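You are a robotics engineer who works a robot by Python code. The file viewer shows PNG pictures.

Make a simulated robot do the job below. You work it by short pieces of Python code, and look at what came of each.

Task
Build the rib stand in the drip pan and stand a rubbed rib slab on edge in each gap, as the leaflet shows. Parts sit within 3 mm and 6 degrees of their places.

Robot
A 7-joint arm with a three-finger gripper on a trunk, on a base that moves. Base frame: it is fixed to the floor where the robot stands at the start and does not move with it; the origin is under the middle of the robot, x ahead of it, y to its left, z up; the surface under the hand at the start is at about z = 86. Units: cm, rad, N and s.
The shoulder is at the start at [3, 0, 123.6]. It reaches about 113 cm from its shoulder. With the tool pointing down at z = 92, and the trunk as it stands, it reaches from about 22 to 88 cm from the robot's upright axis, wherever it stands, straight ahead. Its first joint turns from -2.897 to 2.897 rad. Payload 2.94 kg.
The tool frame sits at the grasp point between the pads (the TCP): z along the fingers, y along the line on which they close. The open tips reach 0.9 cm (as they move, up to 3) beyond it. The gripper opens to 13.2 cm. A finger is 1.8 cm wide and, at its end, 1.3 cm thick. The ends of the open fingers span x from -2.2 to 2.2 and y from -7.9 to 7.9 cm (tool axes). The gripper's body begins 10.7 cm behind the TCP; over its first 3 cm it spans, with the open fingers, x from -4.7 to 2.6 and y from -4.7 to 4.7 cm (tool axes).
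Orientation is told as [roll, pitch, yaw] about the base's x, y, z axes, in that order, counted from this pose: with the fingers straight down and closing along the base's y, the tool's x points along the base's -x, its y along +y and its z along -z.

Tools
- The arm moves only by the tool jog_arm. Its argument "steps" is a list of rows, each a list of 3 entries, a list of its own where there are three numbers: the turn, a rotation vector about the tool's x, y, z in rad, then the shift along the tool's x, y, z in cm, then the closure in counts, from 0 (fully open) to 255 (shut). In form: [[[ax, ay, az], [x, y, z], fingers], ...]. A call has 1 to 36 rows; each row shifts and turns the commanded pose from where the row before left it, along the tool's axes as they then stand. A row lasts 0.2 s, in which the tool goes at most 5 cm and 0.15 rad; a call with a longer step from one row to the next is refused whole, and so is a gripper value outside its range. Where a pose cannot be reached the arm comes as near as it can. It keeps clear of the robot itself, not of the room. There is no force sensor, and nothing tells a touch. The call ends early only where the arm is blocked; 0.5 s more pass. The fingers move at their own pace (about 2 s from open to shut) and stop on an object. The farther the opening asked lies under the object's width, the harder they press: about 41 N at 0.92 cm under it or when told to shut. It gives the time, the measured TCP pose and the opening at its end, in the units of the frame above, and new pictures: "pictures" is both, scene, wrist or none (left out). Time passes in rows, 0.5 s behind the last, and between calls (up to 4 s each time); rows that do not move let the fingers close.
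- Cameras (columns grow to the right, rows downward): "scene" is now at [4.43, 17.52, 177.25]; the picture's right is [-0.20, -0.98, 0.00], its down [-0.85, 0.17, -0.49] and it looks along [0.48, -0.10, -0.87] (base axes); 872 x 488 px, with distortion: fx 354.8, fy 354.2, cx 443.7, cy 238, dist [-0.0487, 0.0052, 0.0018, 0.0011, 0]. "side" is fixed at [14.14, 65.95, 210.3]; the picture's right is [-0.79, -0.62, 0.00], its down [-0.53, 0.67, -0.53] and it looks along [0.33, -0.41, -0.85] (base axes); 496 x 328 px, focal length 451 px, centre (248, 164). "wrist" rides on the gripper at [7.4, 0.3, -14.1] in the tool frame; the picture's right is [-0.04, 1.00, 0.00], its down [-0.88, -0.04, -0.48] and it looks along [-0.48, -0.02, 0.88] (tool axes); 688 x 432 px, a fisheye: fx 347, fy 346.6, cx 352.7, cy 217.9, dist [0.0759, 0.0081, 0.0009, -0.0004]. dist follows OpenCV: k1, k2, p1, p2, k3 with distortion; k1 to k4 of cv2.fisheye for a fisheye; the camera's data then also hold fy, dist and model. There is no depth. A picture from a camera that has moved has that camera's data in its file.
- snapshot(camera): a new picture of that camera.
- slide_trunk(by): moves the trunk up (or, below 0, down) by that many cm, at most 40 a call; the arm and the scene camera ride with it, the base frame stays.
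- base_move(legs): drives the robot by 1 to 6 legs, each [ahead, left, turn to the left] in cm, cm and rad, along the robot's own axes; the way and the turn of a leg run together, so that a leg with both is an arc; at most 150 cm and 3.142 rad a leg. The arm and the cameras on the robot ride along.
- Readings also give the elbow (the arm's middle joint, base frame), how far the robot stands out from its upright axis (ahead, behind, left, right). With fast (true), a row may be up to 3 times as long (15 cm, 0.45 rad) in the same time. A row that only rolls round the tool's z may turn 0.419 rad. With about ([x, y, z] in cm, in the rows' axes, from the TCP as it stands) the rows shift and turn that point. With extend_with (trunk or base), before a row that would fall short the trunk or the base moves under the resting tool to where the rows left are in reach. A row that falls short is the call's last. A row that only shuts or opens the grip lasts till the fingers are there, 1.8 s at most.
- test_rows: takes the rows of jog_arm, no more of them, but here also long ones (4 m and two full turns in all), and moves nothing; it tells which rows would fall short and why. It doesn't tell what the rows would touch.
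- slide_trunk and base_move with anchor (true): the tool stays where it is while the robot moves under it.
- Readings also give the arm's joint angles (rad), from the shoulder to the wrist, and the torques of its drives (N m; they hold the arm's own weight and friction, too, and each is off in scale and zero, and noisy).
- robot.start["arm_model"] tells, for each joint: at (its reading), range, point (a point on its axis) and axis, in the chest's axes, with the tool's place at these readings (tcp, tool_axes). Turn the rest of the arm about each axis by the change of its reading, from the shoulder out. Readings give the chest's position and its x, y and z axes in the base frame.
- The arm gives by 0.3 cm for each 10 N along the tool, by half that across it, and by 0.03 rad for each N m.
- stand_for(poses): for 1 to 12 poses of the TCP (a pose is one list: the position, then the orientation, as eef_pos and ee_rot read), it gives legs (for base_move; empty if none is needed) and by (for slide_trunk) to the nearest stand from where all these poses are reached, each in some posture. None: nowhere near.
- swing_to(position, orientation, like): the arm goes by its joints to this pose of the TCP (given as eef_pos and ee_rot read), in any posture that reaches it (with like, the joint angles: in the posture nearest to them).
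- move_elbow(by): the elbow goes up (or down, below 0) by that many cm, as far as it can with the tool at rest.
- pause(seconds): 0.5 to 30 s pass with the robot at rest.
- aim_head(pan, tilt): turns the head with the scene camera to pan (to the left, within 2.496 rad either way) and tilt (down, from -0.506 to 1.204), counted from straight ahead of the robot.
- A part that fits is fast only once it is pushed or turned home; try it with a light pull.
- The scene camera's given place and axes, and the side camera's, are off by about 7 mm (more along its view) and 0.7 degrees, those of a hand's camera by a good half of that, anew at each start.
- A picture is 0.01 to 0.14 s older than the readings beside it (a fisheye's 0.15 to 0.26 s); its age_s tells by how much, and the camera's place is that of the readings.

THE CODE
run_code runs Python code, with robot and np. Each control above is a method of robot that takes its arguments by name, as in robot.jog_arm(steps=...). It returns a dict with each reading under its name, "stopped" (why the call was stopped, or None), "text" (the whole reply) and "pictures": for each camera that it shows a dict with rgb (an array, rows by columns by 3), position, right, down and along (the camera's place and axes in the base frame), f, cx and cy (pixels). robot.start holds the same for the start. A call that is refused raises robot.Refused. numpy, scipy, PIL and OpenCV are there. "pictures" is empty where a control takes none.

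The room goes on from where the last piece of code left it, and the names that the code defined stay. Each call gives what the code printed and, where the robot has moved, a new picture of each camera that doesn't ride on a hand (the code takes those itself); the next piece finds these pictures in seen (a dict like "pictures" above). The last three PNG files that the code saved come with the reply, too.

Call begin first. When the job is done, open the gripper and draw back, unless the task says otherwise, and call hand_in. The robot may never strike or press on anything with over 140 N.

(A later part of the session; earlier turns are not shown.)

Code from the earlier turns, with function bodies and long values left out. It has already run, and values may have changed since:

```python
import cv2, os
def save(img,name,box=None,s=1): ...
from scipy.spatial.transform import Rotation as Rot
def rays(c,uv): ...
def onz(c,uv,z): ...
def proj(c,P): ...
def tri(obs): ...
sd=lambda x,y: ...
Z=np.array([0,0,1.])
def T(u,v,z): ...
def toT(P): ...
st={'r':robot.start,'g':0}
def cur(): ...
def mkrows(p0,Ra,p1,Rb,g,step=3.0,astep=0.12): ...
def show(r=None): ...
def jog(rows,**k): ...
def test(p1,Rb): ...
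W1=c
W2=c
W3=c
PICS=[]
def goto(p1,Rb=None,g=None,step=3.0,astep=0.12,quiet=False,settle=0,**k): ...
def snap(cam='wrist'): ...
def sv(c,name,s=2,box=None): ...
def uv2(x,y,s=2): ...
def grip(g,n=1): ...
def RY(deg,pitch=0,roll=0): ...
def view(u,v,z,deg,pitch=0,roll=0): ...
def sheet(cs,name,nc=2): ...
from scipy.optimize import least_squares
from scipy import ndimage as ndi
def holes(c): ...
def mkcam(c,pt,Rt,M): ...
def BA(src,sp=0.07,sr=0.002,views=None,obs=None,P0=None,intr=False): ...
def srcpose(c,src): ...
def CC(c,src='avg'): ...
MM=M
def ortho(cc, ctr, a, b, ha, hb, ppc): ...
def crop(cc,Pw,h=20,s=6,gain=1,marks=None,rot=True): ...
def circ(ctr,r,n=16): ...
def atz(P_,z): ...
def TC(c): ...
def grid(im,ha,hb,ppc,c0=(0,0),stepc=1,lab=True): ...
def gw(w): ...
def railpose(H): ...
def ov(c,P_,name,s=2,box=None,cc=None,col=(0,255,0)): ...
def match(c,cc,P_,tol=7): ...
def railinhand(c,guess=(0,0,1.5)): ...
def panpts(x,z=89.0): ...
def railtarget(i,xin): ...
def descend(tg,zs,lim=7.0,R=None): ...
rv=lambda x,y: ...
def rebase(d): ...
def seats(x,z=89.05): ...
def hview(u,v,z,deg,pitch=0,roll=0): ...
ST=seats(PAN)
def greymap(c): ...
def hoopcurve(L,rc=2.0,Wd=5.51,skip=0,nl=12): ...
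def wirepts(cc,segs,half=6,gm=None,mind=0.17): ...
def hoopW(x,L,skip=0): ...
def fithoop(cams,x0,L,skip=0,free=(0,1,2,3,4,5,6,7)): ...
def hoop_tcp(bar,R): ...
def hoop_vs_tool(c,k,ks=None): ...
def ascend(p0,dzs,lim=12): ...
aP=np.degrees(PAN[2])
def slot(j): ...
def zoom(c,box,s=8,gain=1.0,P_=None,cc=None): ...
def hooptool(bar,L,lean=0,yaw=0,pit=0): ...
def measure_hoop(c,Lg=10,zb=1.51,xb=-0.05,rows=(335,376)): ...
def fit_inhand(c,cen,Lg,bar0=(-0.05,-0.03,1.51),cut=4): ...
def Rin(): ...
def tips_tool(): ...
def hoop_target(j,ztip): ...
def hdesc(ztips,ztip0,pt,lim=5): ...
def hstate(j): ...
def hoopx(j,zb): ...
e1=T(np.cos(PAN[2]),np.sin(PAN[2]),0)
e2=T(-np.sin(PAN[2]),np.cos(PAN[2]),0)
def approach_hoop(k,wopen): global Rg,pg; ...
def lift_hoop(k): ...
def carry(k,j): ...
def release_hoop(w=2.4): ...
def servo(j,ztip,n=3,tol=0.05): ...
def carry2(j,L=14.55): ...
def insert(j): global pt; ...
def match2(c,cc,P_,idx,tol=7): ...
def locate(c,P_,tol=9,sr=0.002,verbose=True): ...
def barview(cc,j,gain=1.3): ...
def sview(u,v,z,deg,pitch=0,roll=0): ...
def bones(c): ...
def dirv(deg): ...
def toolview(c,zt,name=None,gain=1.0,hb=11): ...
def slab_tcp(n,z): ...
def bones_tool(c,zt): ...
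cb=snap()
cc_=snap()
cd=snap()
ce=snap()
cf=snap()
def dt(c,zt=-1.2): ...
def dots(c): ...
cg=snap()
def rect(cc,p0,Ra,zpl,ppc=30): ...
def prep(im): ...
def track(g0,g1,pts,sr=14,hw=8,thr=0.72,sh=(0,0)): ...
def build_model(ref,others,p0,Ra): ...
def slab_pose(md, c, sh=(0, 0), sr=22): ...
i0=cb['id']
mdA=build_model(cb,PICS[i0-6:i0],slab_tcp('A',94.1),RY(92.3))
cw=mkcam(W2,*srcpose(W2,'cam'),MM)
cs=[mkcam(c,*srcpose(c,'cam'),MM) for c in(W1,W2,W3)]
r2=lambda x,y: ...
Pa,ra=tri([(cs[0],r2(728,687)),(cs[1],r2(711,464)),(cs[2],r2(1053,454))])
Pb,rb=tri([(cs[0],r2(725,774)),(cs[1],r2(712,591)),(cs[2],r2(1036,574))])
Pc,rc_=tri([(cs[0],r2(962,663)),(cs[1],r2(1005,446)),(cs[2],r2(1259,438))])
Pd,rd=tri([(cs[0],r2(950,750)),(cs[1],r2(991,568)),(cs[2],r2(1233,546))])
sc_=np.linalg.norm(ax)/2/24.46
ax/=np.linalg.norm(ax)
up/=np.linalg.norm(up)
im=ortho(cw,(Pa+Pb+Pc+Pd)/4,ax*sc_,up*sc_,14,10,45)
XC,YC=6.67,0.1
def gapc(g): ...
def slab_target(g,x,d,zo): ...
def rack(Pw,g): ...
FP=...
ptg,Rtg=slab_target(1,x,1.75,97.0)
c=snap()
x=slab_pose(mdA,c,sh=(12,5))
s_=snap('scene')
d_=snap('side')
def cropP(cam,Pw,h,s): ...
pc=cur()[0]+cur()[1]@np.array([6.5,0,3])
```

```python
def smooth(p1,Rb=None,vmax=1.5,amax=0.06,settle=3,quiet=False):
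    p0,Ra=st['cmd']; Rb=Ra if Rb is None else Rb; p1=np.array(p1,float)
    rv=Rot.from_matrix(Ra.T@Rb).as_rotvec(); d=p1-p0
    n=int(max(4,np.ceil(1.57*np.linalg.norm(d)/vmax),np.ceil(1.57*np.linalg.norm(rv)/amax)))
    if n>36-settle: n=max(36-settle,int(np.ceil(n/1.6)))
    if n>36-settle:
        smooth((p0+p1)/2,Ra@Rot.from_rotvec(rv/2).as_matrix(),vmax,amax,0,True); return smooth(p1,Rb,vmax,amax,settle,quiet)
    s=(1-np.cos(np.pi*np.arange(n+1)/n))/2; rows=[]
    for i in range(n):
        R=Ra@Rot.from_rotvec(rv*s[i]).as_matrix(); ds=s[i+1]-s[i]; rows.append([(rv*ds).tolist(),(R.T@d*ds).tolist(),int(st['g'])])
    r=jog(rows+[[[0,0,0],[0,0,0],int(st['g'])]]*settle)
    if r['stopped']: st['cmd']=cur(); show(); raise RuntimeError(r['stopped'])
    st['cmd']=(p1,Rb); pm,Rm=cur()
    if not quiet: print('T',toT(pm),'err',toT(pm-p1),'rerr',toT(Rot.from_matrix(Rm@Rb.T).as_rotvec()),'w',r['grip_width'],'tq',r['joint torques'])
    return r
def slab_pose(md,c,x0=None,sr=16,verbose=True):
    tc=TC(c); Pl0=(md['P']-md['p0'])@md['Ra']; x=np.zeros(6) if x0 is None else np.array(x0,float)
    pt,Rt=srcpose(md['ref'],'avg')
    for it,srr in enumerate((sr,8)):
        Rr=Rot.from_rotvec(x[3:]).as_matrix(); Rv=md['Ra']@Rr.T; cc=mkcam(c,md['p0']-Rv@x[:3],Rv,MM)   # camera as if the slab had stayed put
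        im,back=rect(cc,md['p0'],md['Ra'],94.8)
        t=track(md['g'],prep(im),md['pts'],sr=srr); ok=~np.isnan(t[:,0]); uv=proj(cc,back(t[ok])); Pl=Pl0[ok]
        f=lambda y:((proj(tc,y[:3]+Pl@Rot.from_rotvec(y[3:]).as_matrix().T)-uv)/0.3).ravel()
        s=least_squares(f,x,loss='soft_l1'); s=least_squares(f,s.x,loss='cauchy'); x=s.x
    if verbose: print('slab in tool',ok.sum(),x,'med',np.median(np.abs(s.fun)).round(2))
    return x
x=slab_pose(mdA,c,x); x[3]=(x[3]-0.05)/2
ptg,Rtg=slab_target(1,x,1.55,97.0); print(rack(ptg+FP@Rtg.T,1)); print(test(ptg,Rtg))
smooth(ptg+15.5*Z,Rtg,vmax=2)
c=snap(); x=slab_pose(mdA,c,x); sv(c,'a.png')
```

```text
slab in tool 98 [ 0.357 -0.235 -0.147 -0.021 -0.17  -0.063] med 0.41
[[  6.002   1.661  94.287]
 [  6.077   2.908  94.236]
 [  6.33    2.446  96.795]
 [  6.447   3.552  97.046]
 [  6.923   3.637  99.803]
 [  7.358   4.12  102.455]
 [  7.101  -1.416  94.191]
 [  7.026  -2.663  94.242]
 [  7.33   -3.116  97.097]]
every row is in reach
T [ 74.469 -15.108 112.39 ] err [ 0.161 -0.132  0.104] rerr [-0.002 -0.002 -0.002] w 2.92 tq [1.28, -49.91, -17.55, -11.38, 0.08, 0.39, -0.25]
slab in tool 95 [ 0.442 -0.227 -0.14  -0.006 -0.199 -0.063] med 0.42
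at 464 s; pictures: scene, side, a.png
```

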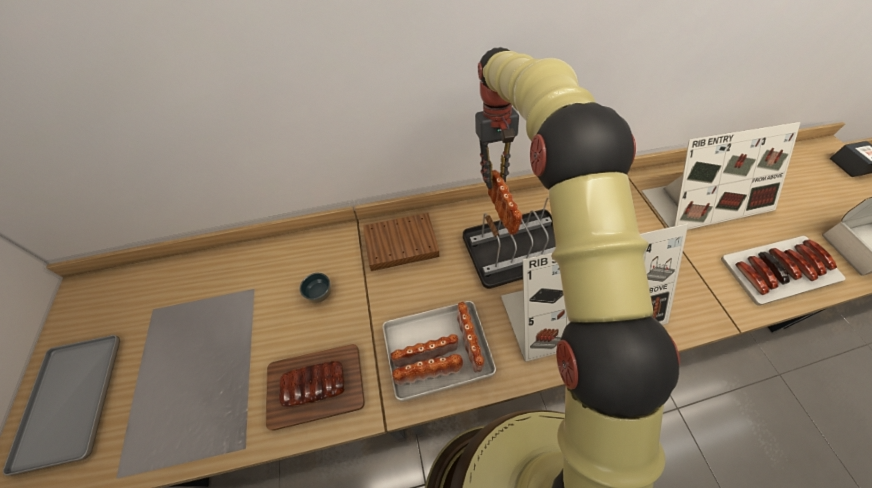

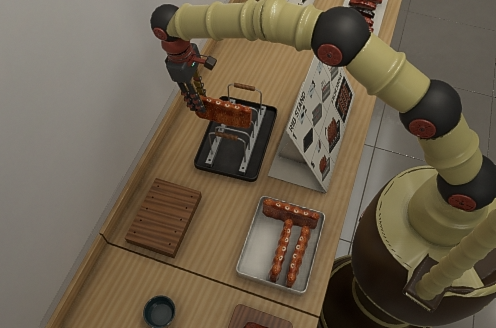

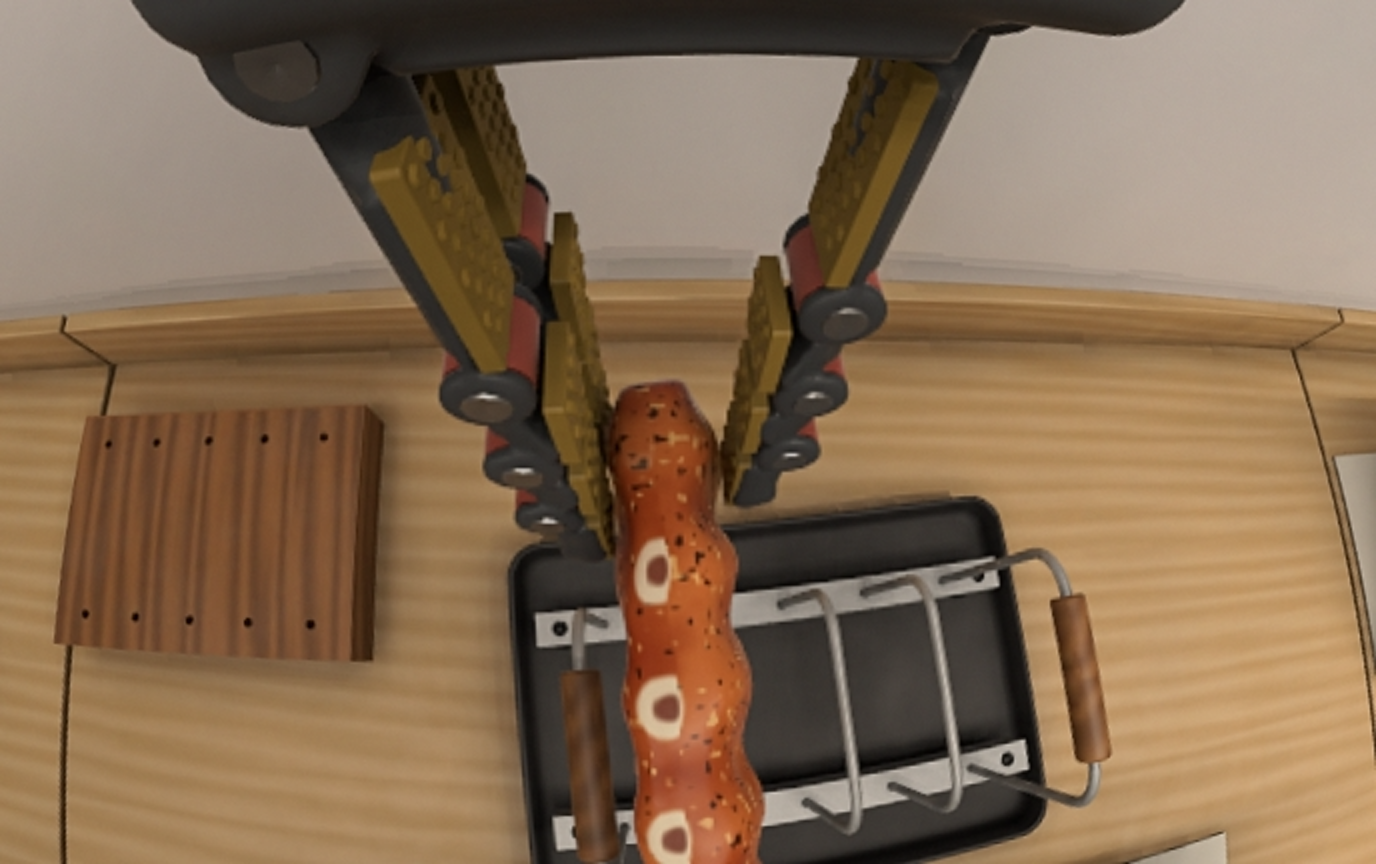

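```python
FREE=[0,6,7,13]
def loc2(c):
    pt,Rt=srcpose(c,'avg'); m=match2(c,CC(c),ST,FREE)
    if not m: print('no holes'); return pt,Rt
    js=np.array([j for j,q in m]); uv=np.array([q for j,q in m])
    f=lambda x:np.r_[((proj(mkcam(c,pt+x[:3],Rot.from_rotvec(x[3:]).as_matrix()@Rt,MM),ST[js])-uv)/0.3).ravel(),x[:2]/0.15,x[2]/0.08,x[3:5]/0.002,x[5]/0.003]
    s=least_squares(f,np.zeros(6),loss='soft_l1'); print('loc2',js,'shift',toT(s.x[:3]),'vs cmd',toT(pt+s.x[:3]-c['cmd'][0]))
    return pt+s.x[:3],Rot.from_rotvec(s.x[3:]).as_matrix()@Rt
p1,R1=loc2(c); rebase(0.8*(p1-c['cmd'][0]))
xx=x.copy(); xx[3]=-0.03; xx[4]-=0.01
ptg,Rtg=slab_target(1,xx,1.55,97.0)
smooth(ptg+10*Z,Rtg,vmax=1.5,settle=0)
smooth(ptg+1.7*Z,Rtg,vmax=1.2)
c=snap(); x=slab_pose(mdA,c,x); p1,R1=loc2(c); sv(c,'a.png')
def slab_in_rack(p1,R1,x,g):
    Rs=R1@Rot.from_rotvec(x[3:]).as_matrix(); o=p1+R1@x[:3]
    P_=o+np.array([[XC,YC,3.4],[XC-6,YC,7.95],[XC+6,YC,7.95]])@Rs.T
    print('centre, far foot, near foot',rack(P_,g).ravel(),'rot',Rot.from_matrix(RY(aP).T@Rs).as_rotvec()); print('finger s',rack(p1+FP@R1.T,g)[:,0])
slab_in_rack(p1,R1,x,1)
```

```text
loc2 [ 0 13] shift [ 0.107 -0.092 -0.015] vs cmd [ 0.243 -0.254  0.05 ]
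T [ 74.278 -14.831 106.69 ] err [-0.105  0.153 -0.074] rerr [ 0.    -0.006  0.001] w 2.92 tq [1.31, -50.57, -18.07, -11.31, 0.05, 0.46, -0.29]
T [ 74.328 -14.901  98.45 ] err [-0.055  0.083 -0.014] rerr [-0.001 -0.004 -0.002] w 2.92 tq [1.19, -52.82, -18.25, -10.47, 0.09, 0.4, -0.31]
slab in tool 92 [ 0.457 -0.232 -0.15   0.002 -0.205 -0.062] med 0.41
no holes
centre, far foot, near foot [ 1.48  -0.08  95.308  7.477 -0.22  90.756 -4.523 -0.233 90.765] rot [ 0.032  0.001 -0.001]
finger s [5.943 6.019 6.359 6.487 7.058 7.584 7.031 6.955 7.357]
at 468 s; pictures: scene, side, a.png
```

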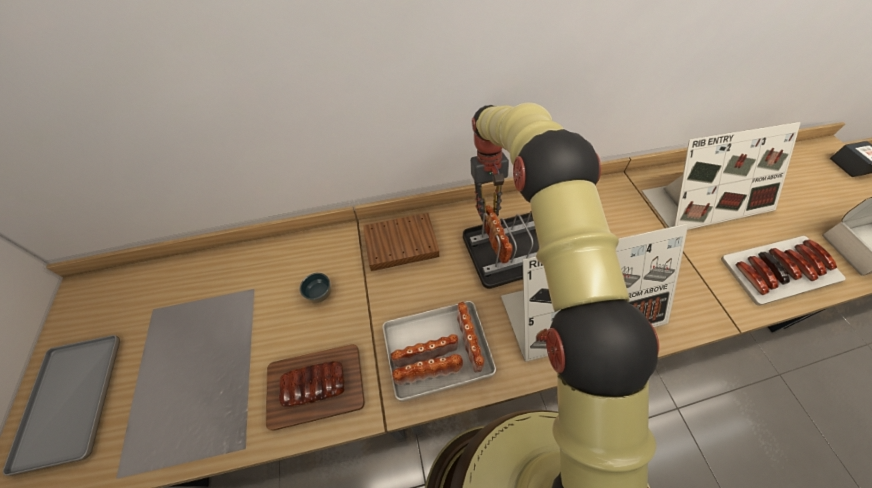

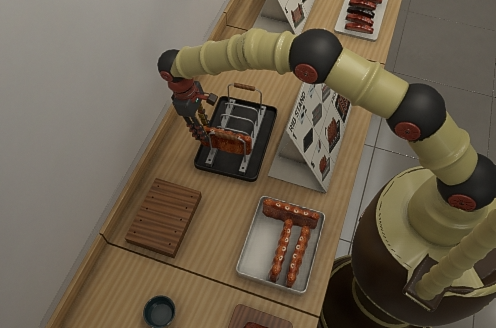

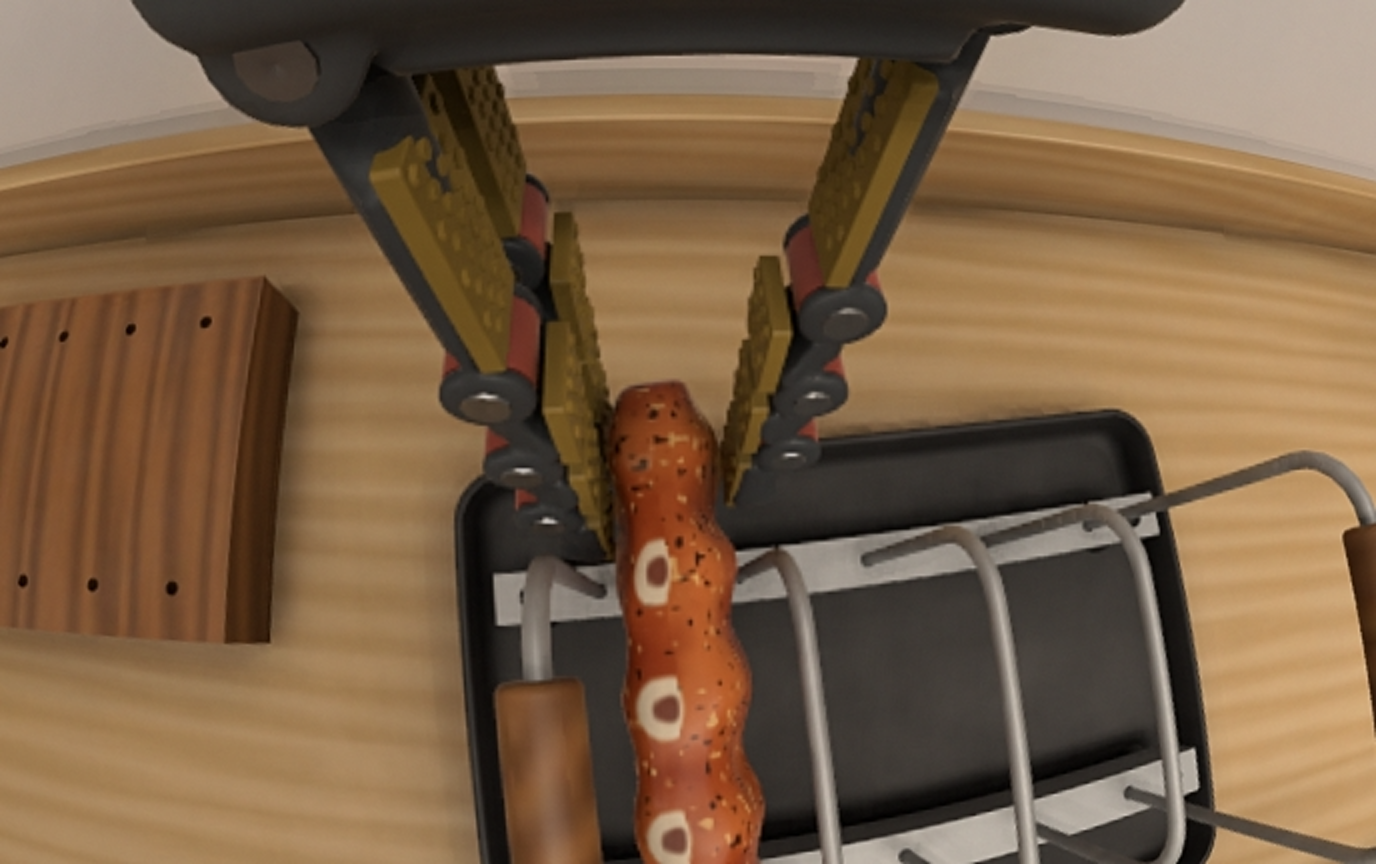

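```python
ps=ptg+0.1*e2+0.05*e1
def setdown(ps,dzs,lim=5.5):
    base=None
    for dz in dzs:
        r=goto(ps+dz*Z,step=0.5,settle=1,quiet=True); tq=np.array(r['joint torques']); pm,Rm=cur()
        if base is None: base=tq
        print('dz',round(dz,2),'err',toT(pm-st['cmd'][0]),'dtq',tq-base,'w',r['grip_width'])
        if tq[1]-base[1]>lim: print('contact'); return dz
dz=setdown(ps,[1.2,0.8,0.5,0.3,0.1,-0.1,-0.3,-0.5,-0.7])
c=snap(); x=slab_pose(mdA,c,x); p1,R1=loc2(c); slab_in_rack(p1,R1,x,1); sv(c,'a.png')
```

```text
dz 1.2 err [-0.094  0.115 -0.034] dtq [0. 0. 0. 0. 0. 0. 0.] w 2.92
dz 0.8 err [-0.171  0.258 -0.004] dtq [ 0.05  0.34 -0.13  0.28 -0.02  0.02 -0.02] w 2.92
dz 0.5 err [-0.015  0.099 -0.034] dtq [-0.39 -0.61 -0.53  0.28 -0.02 -0.14  0.09] w 2.92
dz 0.3 err [-0.122  0.125  0.066] dtq [ 0.12 -0.17 -0.16  0.03 -0.09 -0.09  0.05] w 2.92
dz 0.1 err [-0.283  0.149 -0.104] dtq [-0.14 -0.47 -0.17  0.06 -0.13 -0.07  0.04] w 2.92
dz -0.1 err [-0.166  0.214 -0.014] dtq [-0.52  0.5   0.56  0.73 -0.02  0.02  0.08] w 2.92
dz -0.3 err [-0.169  0.205  0.166] dtq [ 0.34  4.94  1.95  1.77  0.1  -0.02 -0.03] w 2.92
dz -0.5 err [-0.156  0.211  0.356] dtq [-0.24 10.16  3.91  2.7   0.03 -0.53  0.02] w 2.92
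contact
slab in tool 93 [ 0.464 -0.232 -0.144  0.004 -0.207 -0.062] med 0.43
loc2 [13] shift [-0.005 -0.042  0.011] vs cmd [-0.116  0.101  0.267]
centre, far foot, near foot [ 1.449  0.092 93.418  7.42  -0.055 88.832 -4.58  -0.059 88.908] rot [ 0.033  0.006 -0.   ]
finger s [5.919 5.996 6.356 6.487 7.079 7.626 7.003 6.927 7.35 ]
at 474 s; pictures: scene, side, a.png
```

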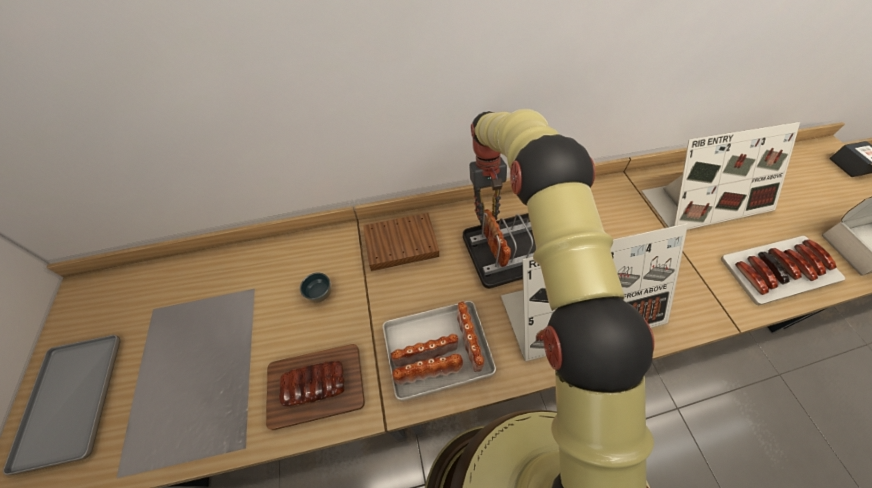

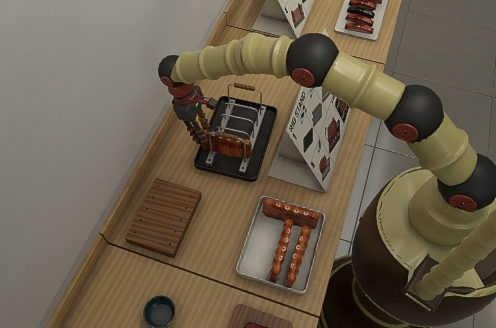

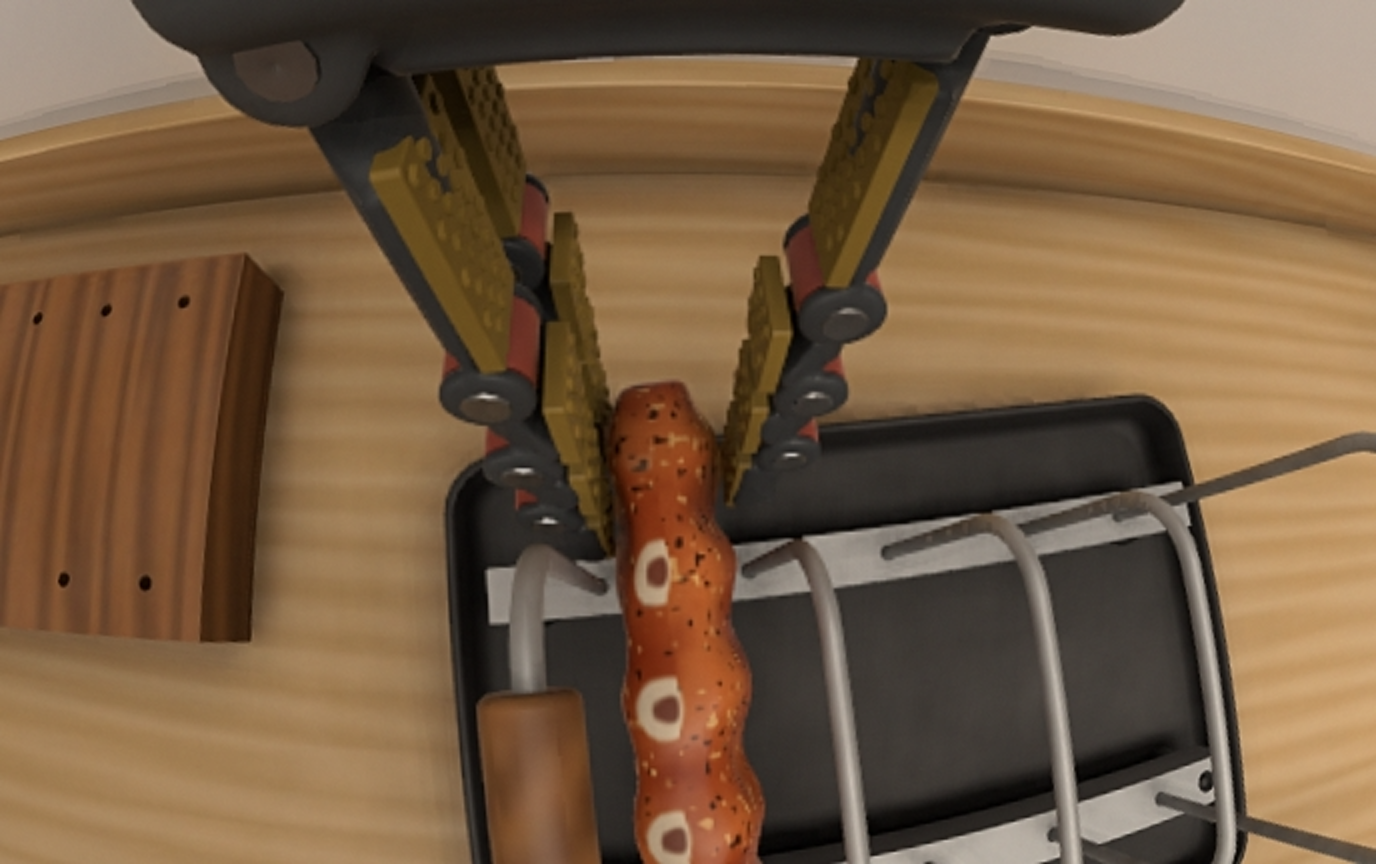

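```python
goto(ps-0.2*Z,step=0.5,settle=1)
print(grip(gw(2.8)),grip(gw(3.3)),grip(gw(4.0),3))
c=snap(); x2=slab_pose(mdA,c,x); p1,R1=loc2(c); slab_in_rack(p1,R1,x2,1); sv(c,'a.png')
```

```text
T [ 74.277 -14.682  96.63 ] err [-0.15   0.198  0.066] rerr [ 0.002  0.003 -0.002] w 2.92 tq [1.45, -46.7, -15.8, -9.23, 0.3, 0.26, -0.34] chest 124.12
2.98 3.31 4.01
slab in tool 93 [ 0.497 -0.168 -0.315 -0.009 -0.213 -0.062] med 0.47
loc2 [13] shift [-0.033  0.024 -0.003] vs cmd [-0.177  0.126 -0.053]
centre, far foot, near foot [ 1.421  0.231 93.52   7.426  0.123 88.978 -4.574  0.129 88.965] rot [ 0.023 -0.001  0.001]
finger s [5.864 5.941 6.296 6.427 7.015 7.559 6.948 6.871 7.29 ]
at 477 s; pictures: scene, side, a.png
```

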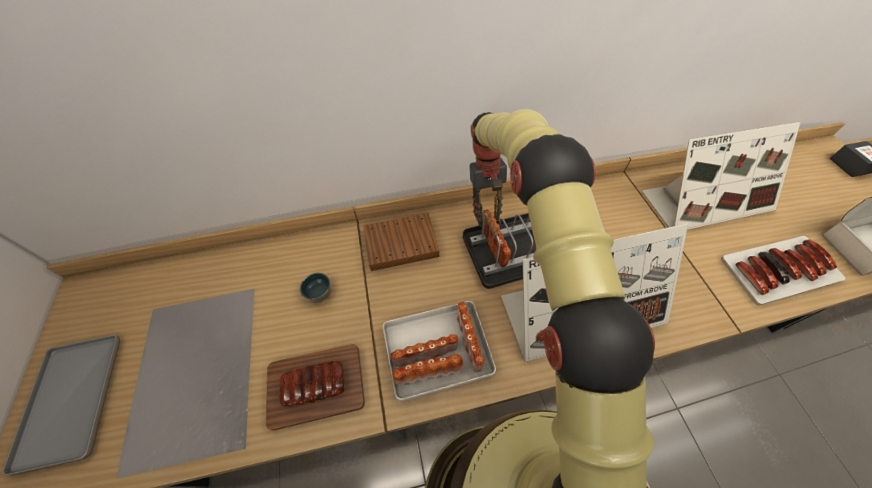

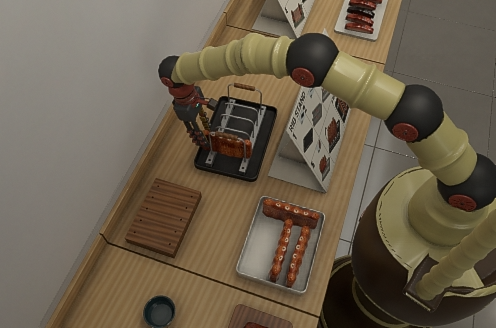

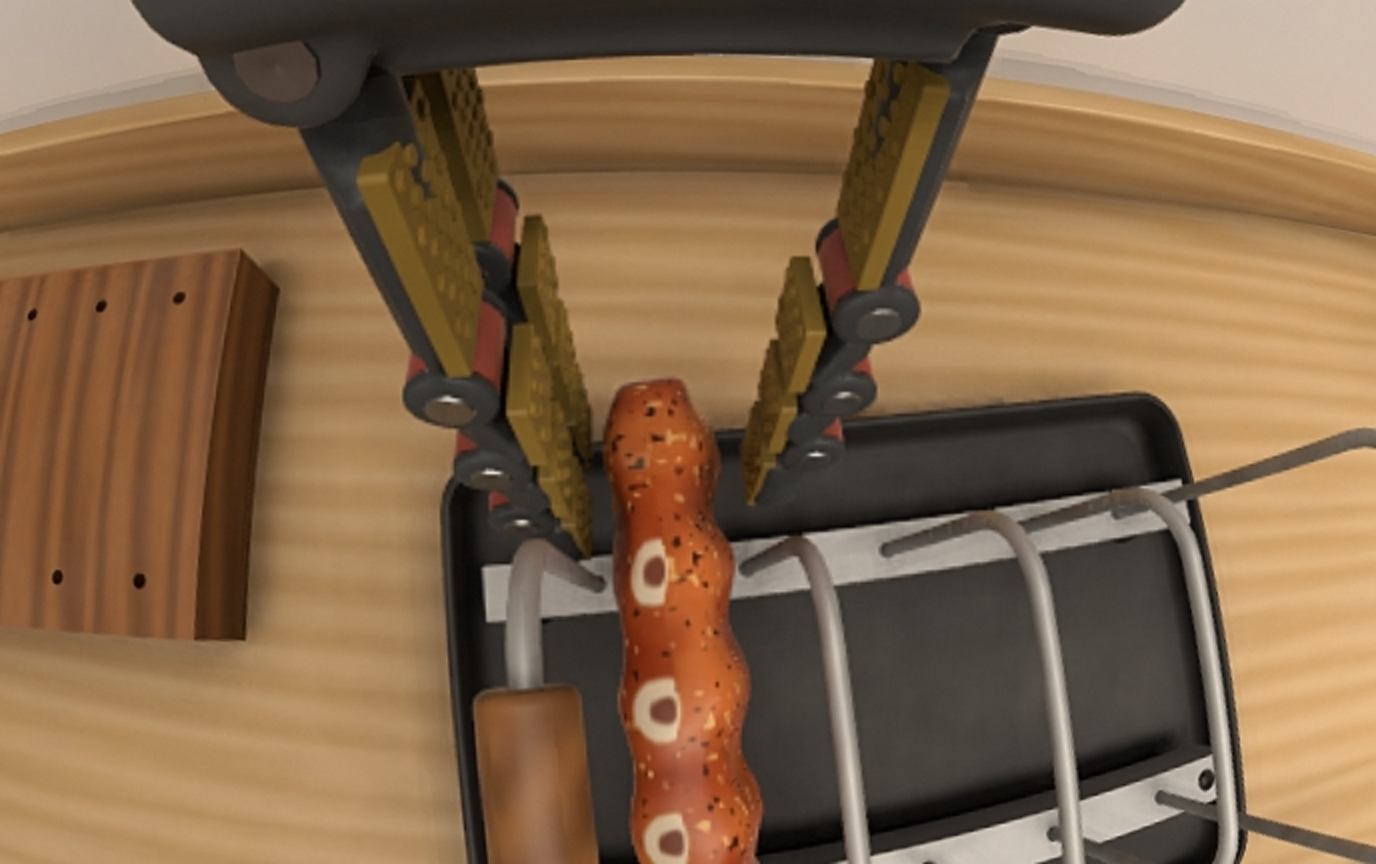

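```python
smooth(st['cmd'][0]+1.0*e1+2.5*Z,vmax=1,settle=0,quiet=True)
smooth(st['cmd'][0]+9.5*Z,vmax=2,settle=0,quiet=True)
grip(0)
def rackview(cc,zpl,ctr=None,ha=12.5,hb=10,ppc=50,gain=1.2):
    ctr=atz(slot(3) if ctr is None else ctr,zpl); im=ortho(cc,ctr,-e2,e1,ha,hb,ppc)
    return grid(np.clip(im*gain,0,255).astype(np.uint8),ha,hb,ppc,(0,0),0.5,lab=False)
def look(g,dy,z=108,ds=0.0):
    R=RY(aP,0.3); camp=atz(gapc(g)+dy*e2+ds*e1,0); off=R@MM[0]
    goto(atz(camp-off,z),R,settle=5,quiet=True); c=snap(); return mkcam(c,*loc2(c),MM)
LA=[look(1,1.6),look(1,-1.3)]
save(np.hstack([rackview(cc,93.5,gapc(1),5,11) for cc in LA]),'a.png')
sheet(LA,'b.png')
```

```text
loc2 [6 7] shift [-0.106  0.007 -0.015] vs cmd [-0.315  0.111 -0.092]
loc2 [13] shift [-0.071  0.005  0.002] vs cmd [-0.209  0.147  0.026]
at 486 s; pictures: scene, side, a.png, b.png
```

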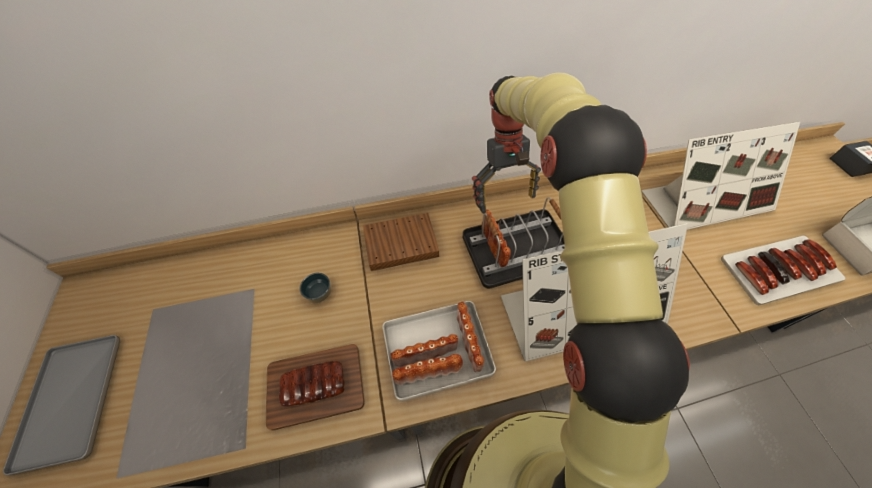

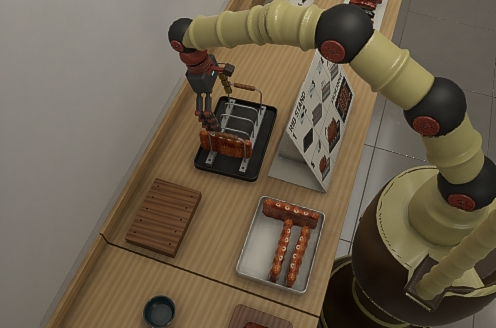

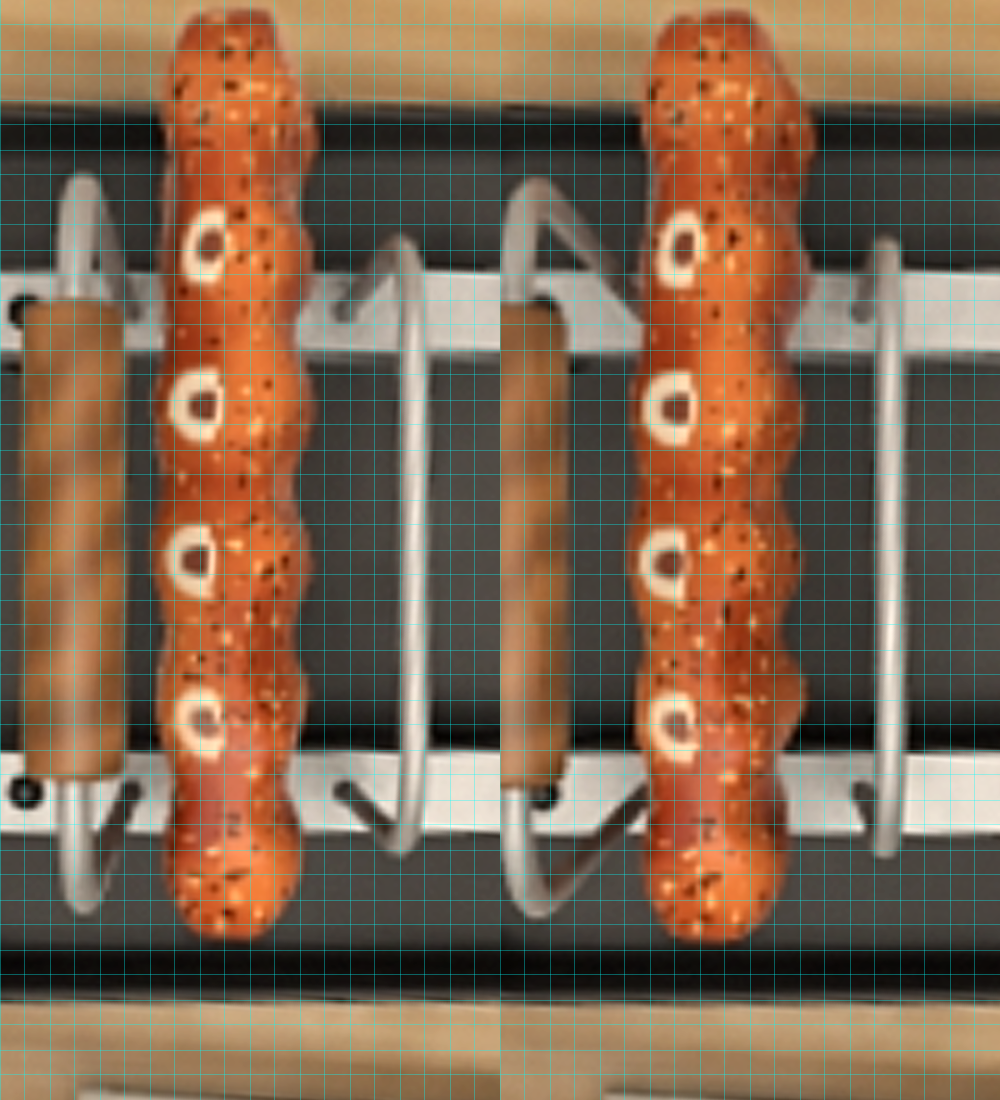

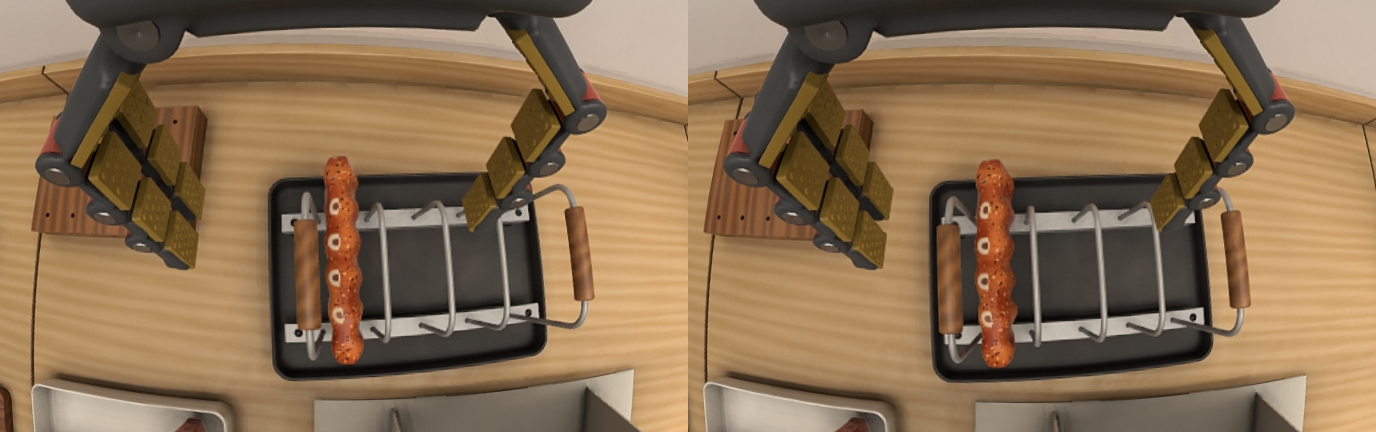

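```python
grip(gw(4.4))
smooth(ps+9*Z+1*e1,Rtg,vmax=2.5,amax=0.1,settle=0,quiet=True)
smooth(ps+3*Z+0.6*e1,vmax=2,settle=0,quiet=True)
smooth(ps-0.2*Z+0.15*e1+0.05*e2,vmax=1)
c=snap(); x3=slab_pose(mdA,c,x2); p1,R1=loc2(c); slab_in_rack(p1,R1,x3,1)
print(grip(gw(3.2)),grip(gw(1.5),2))
c=snap(); x3=slab_pose(mdA,c,x3); p1,R1=loc2(c); slab_in_rack(p1,R1,x3,1)
def top_off(p1,R1,x,g):
    Rs=R1@Rot.from_rotvec(x[3:]).as_matrix(); o=p1+R1@x[:3]; P_=rack(o+np.array([[XC-5,YC,-1.1],[XC+5,YC,-1.1]])@Rs.T,g); print('top far/near',P_.ravel()); return P_
tp=top_off(p1,R1,x3,1)
```

```text
T [ 74.395 -14.522  96.46 ] err [-0.178  0.298 -0.104] rerr [0.    0.005 0.   ] w 4.39 tq [1.61, -49.36, -17.27, -10.01, 0.22, 0.13, -0.25]
slab in tool 89 [ 0.598 -0.306 -0.328 -0.022 -0.213 -0.059] med 0.43
loc2 [13] shift [-0.03   0.008  0.001] vs cmd [-0.201  0.203 -0.074]
centre, far foot, near foot [ 1.447  0.286 93.546  7.447  0.233 88.997 -4.553  0.258 88.997] rot [0.009 0.    0.002]
finger s [5.985 6.057 6.42  6.547 7.14  7.687 7.08  7.007 7.433]
3.2 2.97
slab in tool 89 [ 0.586 -0.2   -0.339  0.015 -0.208 -0.065] med 0.45
loc2 [13] shift [-0.057  0.057 -0.009] vs cmd [-0.2    0.203 -0.099]
centre, far foot, near foot [ 1.47   0.212 93.512  7.477  0.077 88.974 -4.523 -0.022 88.959] rot [ 0.04  -0.001 -0.008]
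finger s [6.004 6.077 6.42  6.546 7.12  7.647 7.099 7.026 7.431]
top far/near [ 6.462  0.435 98.015 -3.538  0.352 98.002]
at 494 s; pictures: scene, side
```

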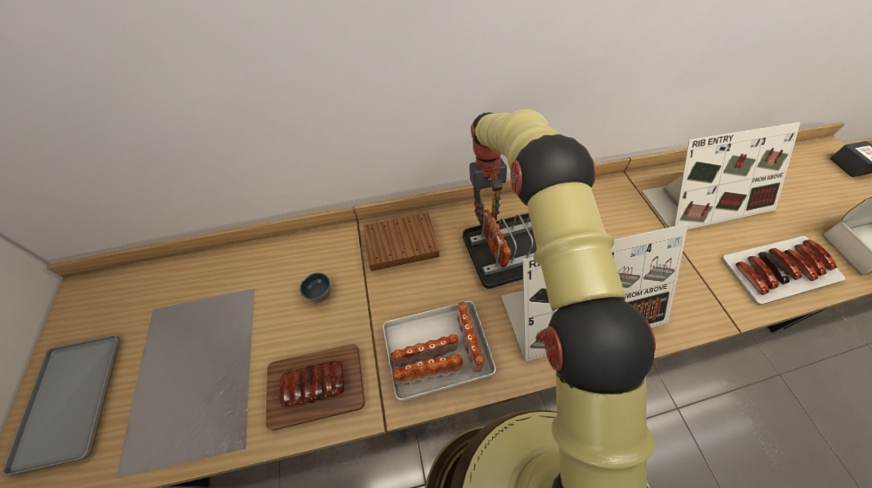

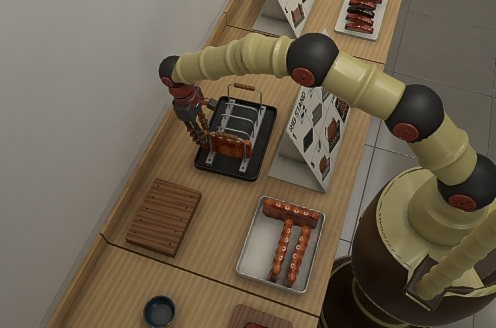

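```python
pb=st['cmd'][0].copy()
smooth(pb+0.9*Z,vmax=0.5,settle=0,quiet=True)
smooth(pb+0.9*Z-0.48*e2,vmax=0.3,settle=3)
c=snap(); x3=slab_pose(mdA,c,x3); p1,R1=loc2(c); slab_in_rack(p1,R1,x3,1); tp=top_off(p1,R1,x3,1)
ps=pb-0.48*e2-(tp[:,1].mean()+0.12)*e2*0.7
dz=setdown(ps,[0.6,0.3,0.1,-0.1,-0.3,-0.5],lim=4.5)
c=snap(); x3=slab_pose(mdA,c,x3); p1,R1=loc2(c); slab_in_rack(p1,R1,x3,1); tp=top_off(p1,R1,x3,1)
print(grip(gw(2.8)),grip(gw(3.3)),grip(gw(4.0),3))
c=snap(); x2=slab_pose(mdA,c,x3); p1,R1=loc2(c); slab_in_rack(p1,R1,x2,1); tp=top_off(p1,R1,x2,1); sv(c,'a.png')
```

```text
T [ 74.371 -15.085  97.25 ] err [-0.234  0.215 -0.214] rerr [ 0.001 -0.006  0.002] w 2.97 tq [1.4, -52.75, -17.91, -10.62, 0.09, 0.45, -0.26]
slab in tool 88 [ 0.591 -0.193 -0.337  0.009 -0.21  -0.066] med 0.47
no holes
centre, far foot, near foot [ 1.495 -0.347 94.339  7.513 -0.472 89.815 -4.486 -0.574 89.77 ] rot [ 0.039 -0.004 -0.008]
finger s [6.027 6.1   6.442 6.567 7.138 7.664 7.124 7.051 7.454]
top far/near [ 6.477 -0.131 98.854 -3.523 -0.216 98.817]
dz 0.6 err [-0.301  0.222  0.046] dtq [0. 0. 0. 0. 0. 0. 0.] w 2.97
dz 0.3 err [-0.371  0.172 -0.084] dtq [ 0.09 -0.53  0.12 -0.09 -0.06  0.06 -0.03] w 2.97
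dz 0.1 err [-0.321  0.134 -0.004] dtq [ 0.54  0.02 -0.01  0.24 -0.03  0.02  0.06] w 2.97
dz -0.1 err [-0.279  0.225 -0.024] dtq [ 0.54  0.21  0.52  0.4   0.   -0.12 -0.06] w 2.97
dz -0.3 err [-0.282  0.215  0.176] dtq [ 1.13  6.33  2.15  1.71  0.08 -0.16 -0.1 ] w 2.97
contact
slab in tool 89 [ 0.594 -0.193 -0.337  0.009 -0.211 -0.066] med 0.46
loc2 [13] shift [-0.026 -0.026  0.009] vs cmd [-0.229  0.061  0.161]
centre, far foot, near foot [ 1.427 -0.356 93.466  7.439 -0.478 88.933 -4.561 -0.58  88.906] rot [ 0.038 -0.002 -0.008]
finger s [5.961 6.033 6.381 6.507 7.084 7.616 7.057 6.984 7.394]
top far/near [ 6.416 -0.142 97.974 -3.584 -0.227 97.952]
2.97 3.38 3.95
slab in tool 87 [ 0.67  -0.194 -0.639  0.005 -0.218 -0.066] med 0.53
loc2 [ 0 13] shift [-0.097 -0.047 -0.122] vs cmd [-0.27  -0.019 -0.179]
centre, far foot, near foot [ 1.38  -0.417 93.428  7.4   -0.524 88.905 -4.6   -0.634 88.856] rot [ 0.036 -0.004 -0.009]
finger s [5.901 5.972 6.334 6.46  7.053 7.598 6.998 6.927 7.352]
top far/near [ 6.36  -0.211 97.945 -3.64  -0.303 97.905]
at 503 s; pictures: scene, side, a.png
```

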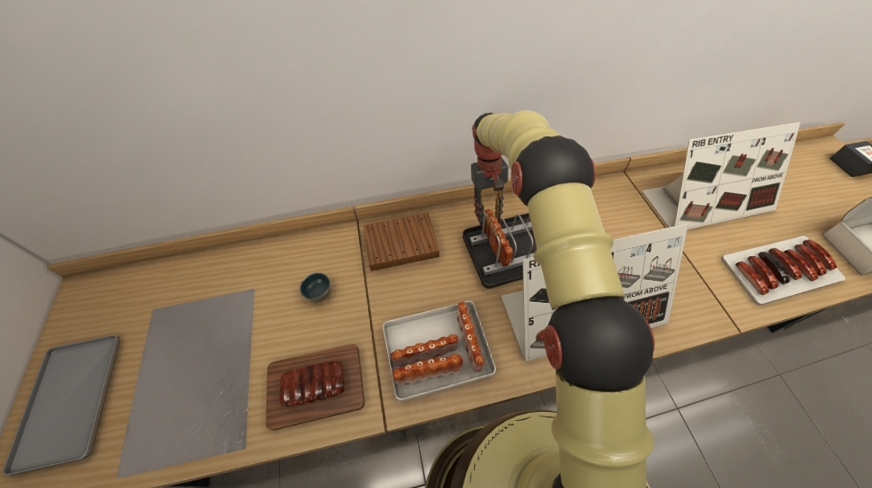

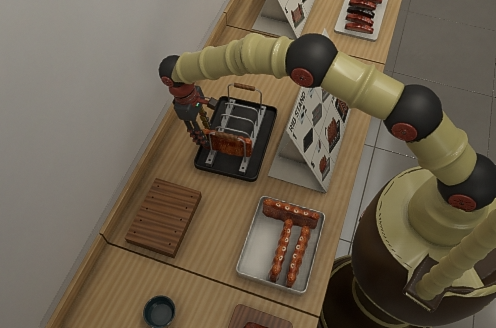

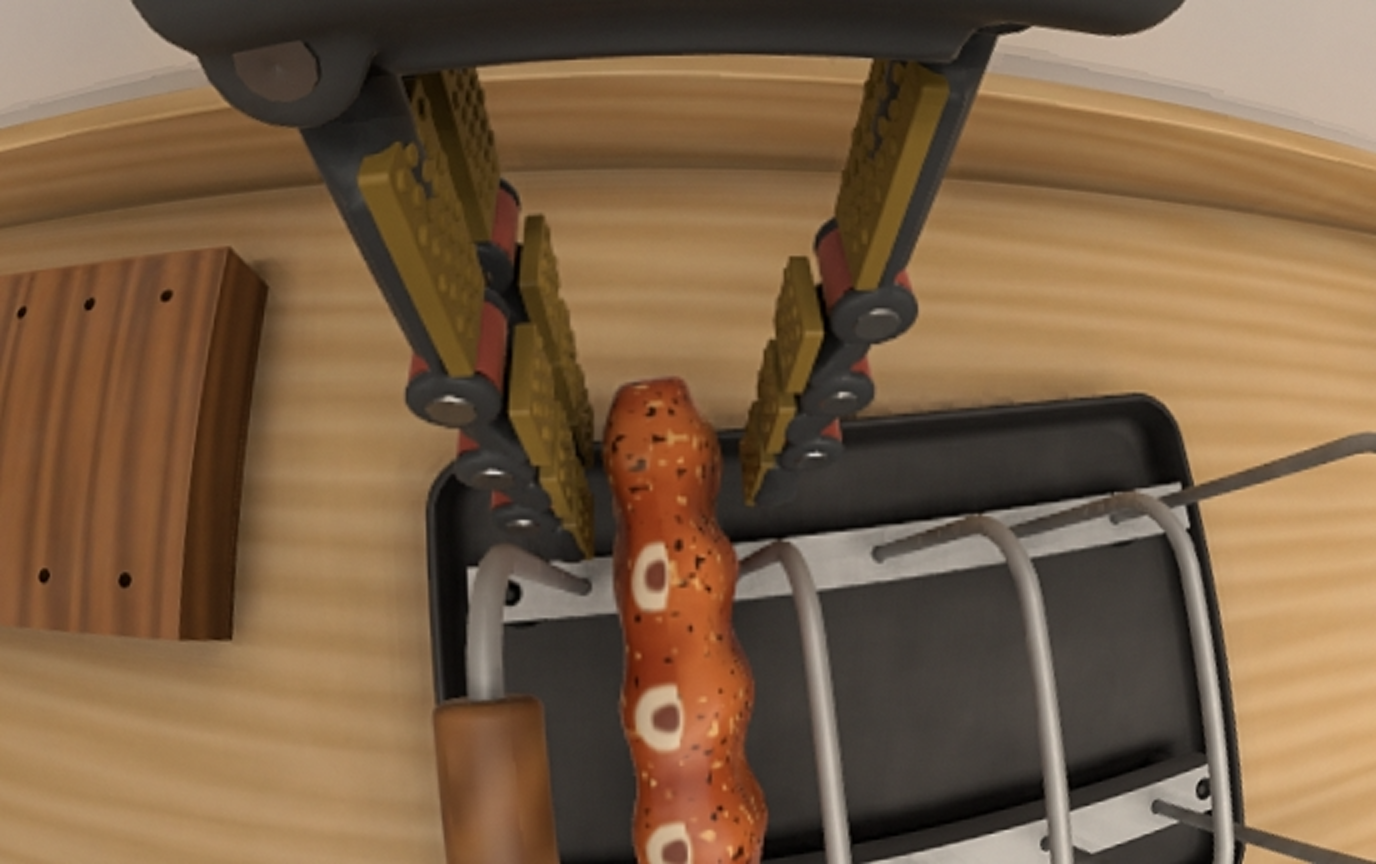

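```python
def world_pose(p1,R1,x): return p1+R1@x[:3],R1@Rot.from_rotvec(x[3:]).as_matrix()
def guess_x(Wp,c):
    pt,Rt=srcpose(c,'avg'); return np.r_[Rt.T@(Wp[0]-pt),Rot.from_matrix(Rt.T@Wp[1]).as_rotvec()]
def meas(md,Wp,g,c=None,sr=16):
    c=c or snap(); x=slab_pose(md,c,guess_x(Wp,c),sr=sr,verbose=True); p1,R1=loc2(c); tp=top_off(p1,R1,x,g); return world_pose(p1,R1,x),tp,c
Wp=world_pose(p1,R1,x2)
Rpush=RY(aP,0.15)
def push_tcp(g,s,lat,z=92.6): return atz(gapc(g)+s*e1+lat*e2,z)-Rpush@np.array([2.2,0.62,2.7])
def to_push(g,lat,s0):
    smooth(st['cmd'][0]+0.3*Z+4.6*e1,vmax=1,settle=0,quiet=True)
    grip(255)
    smooth(push_tcp(g,s0+1.0,lat),Rpush,vmax=1.2,settle=4)
print(test(push_tcp(1,11,0),Rpush))
to_push(1,-0.2,9.6)
Wp,tp,c=meas(mdA,Wp,1); sv(c,'a.png')
```

```text
every row is in reach
T [ 78.606 -15.348  94.95 ] err [-0.372  0.242  0.009] rerr [-0.004 -0.001  0.003] w 0.0 tq [1.46, -52.71, -17.0, -10.65, 0.2, 0.01, -0.27]
slab in tool 36 [ 5.107  0.376 -1.127  0.006 -0.13  -0.008] med 0.52
loc2 [0] shift [-0.058 -0.039 -0.001] vs cmd [-0.283  0.074  0.021]
top far/near [ 6.366 -0.267 97.962 -3.632 -0.374 98.151]
at 507 s; pictures: scene, side, a.png
```

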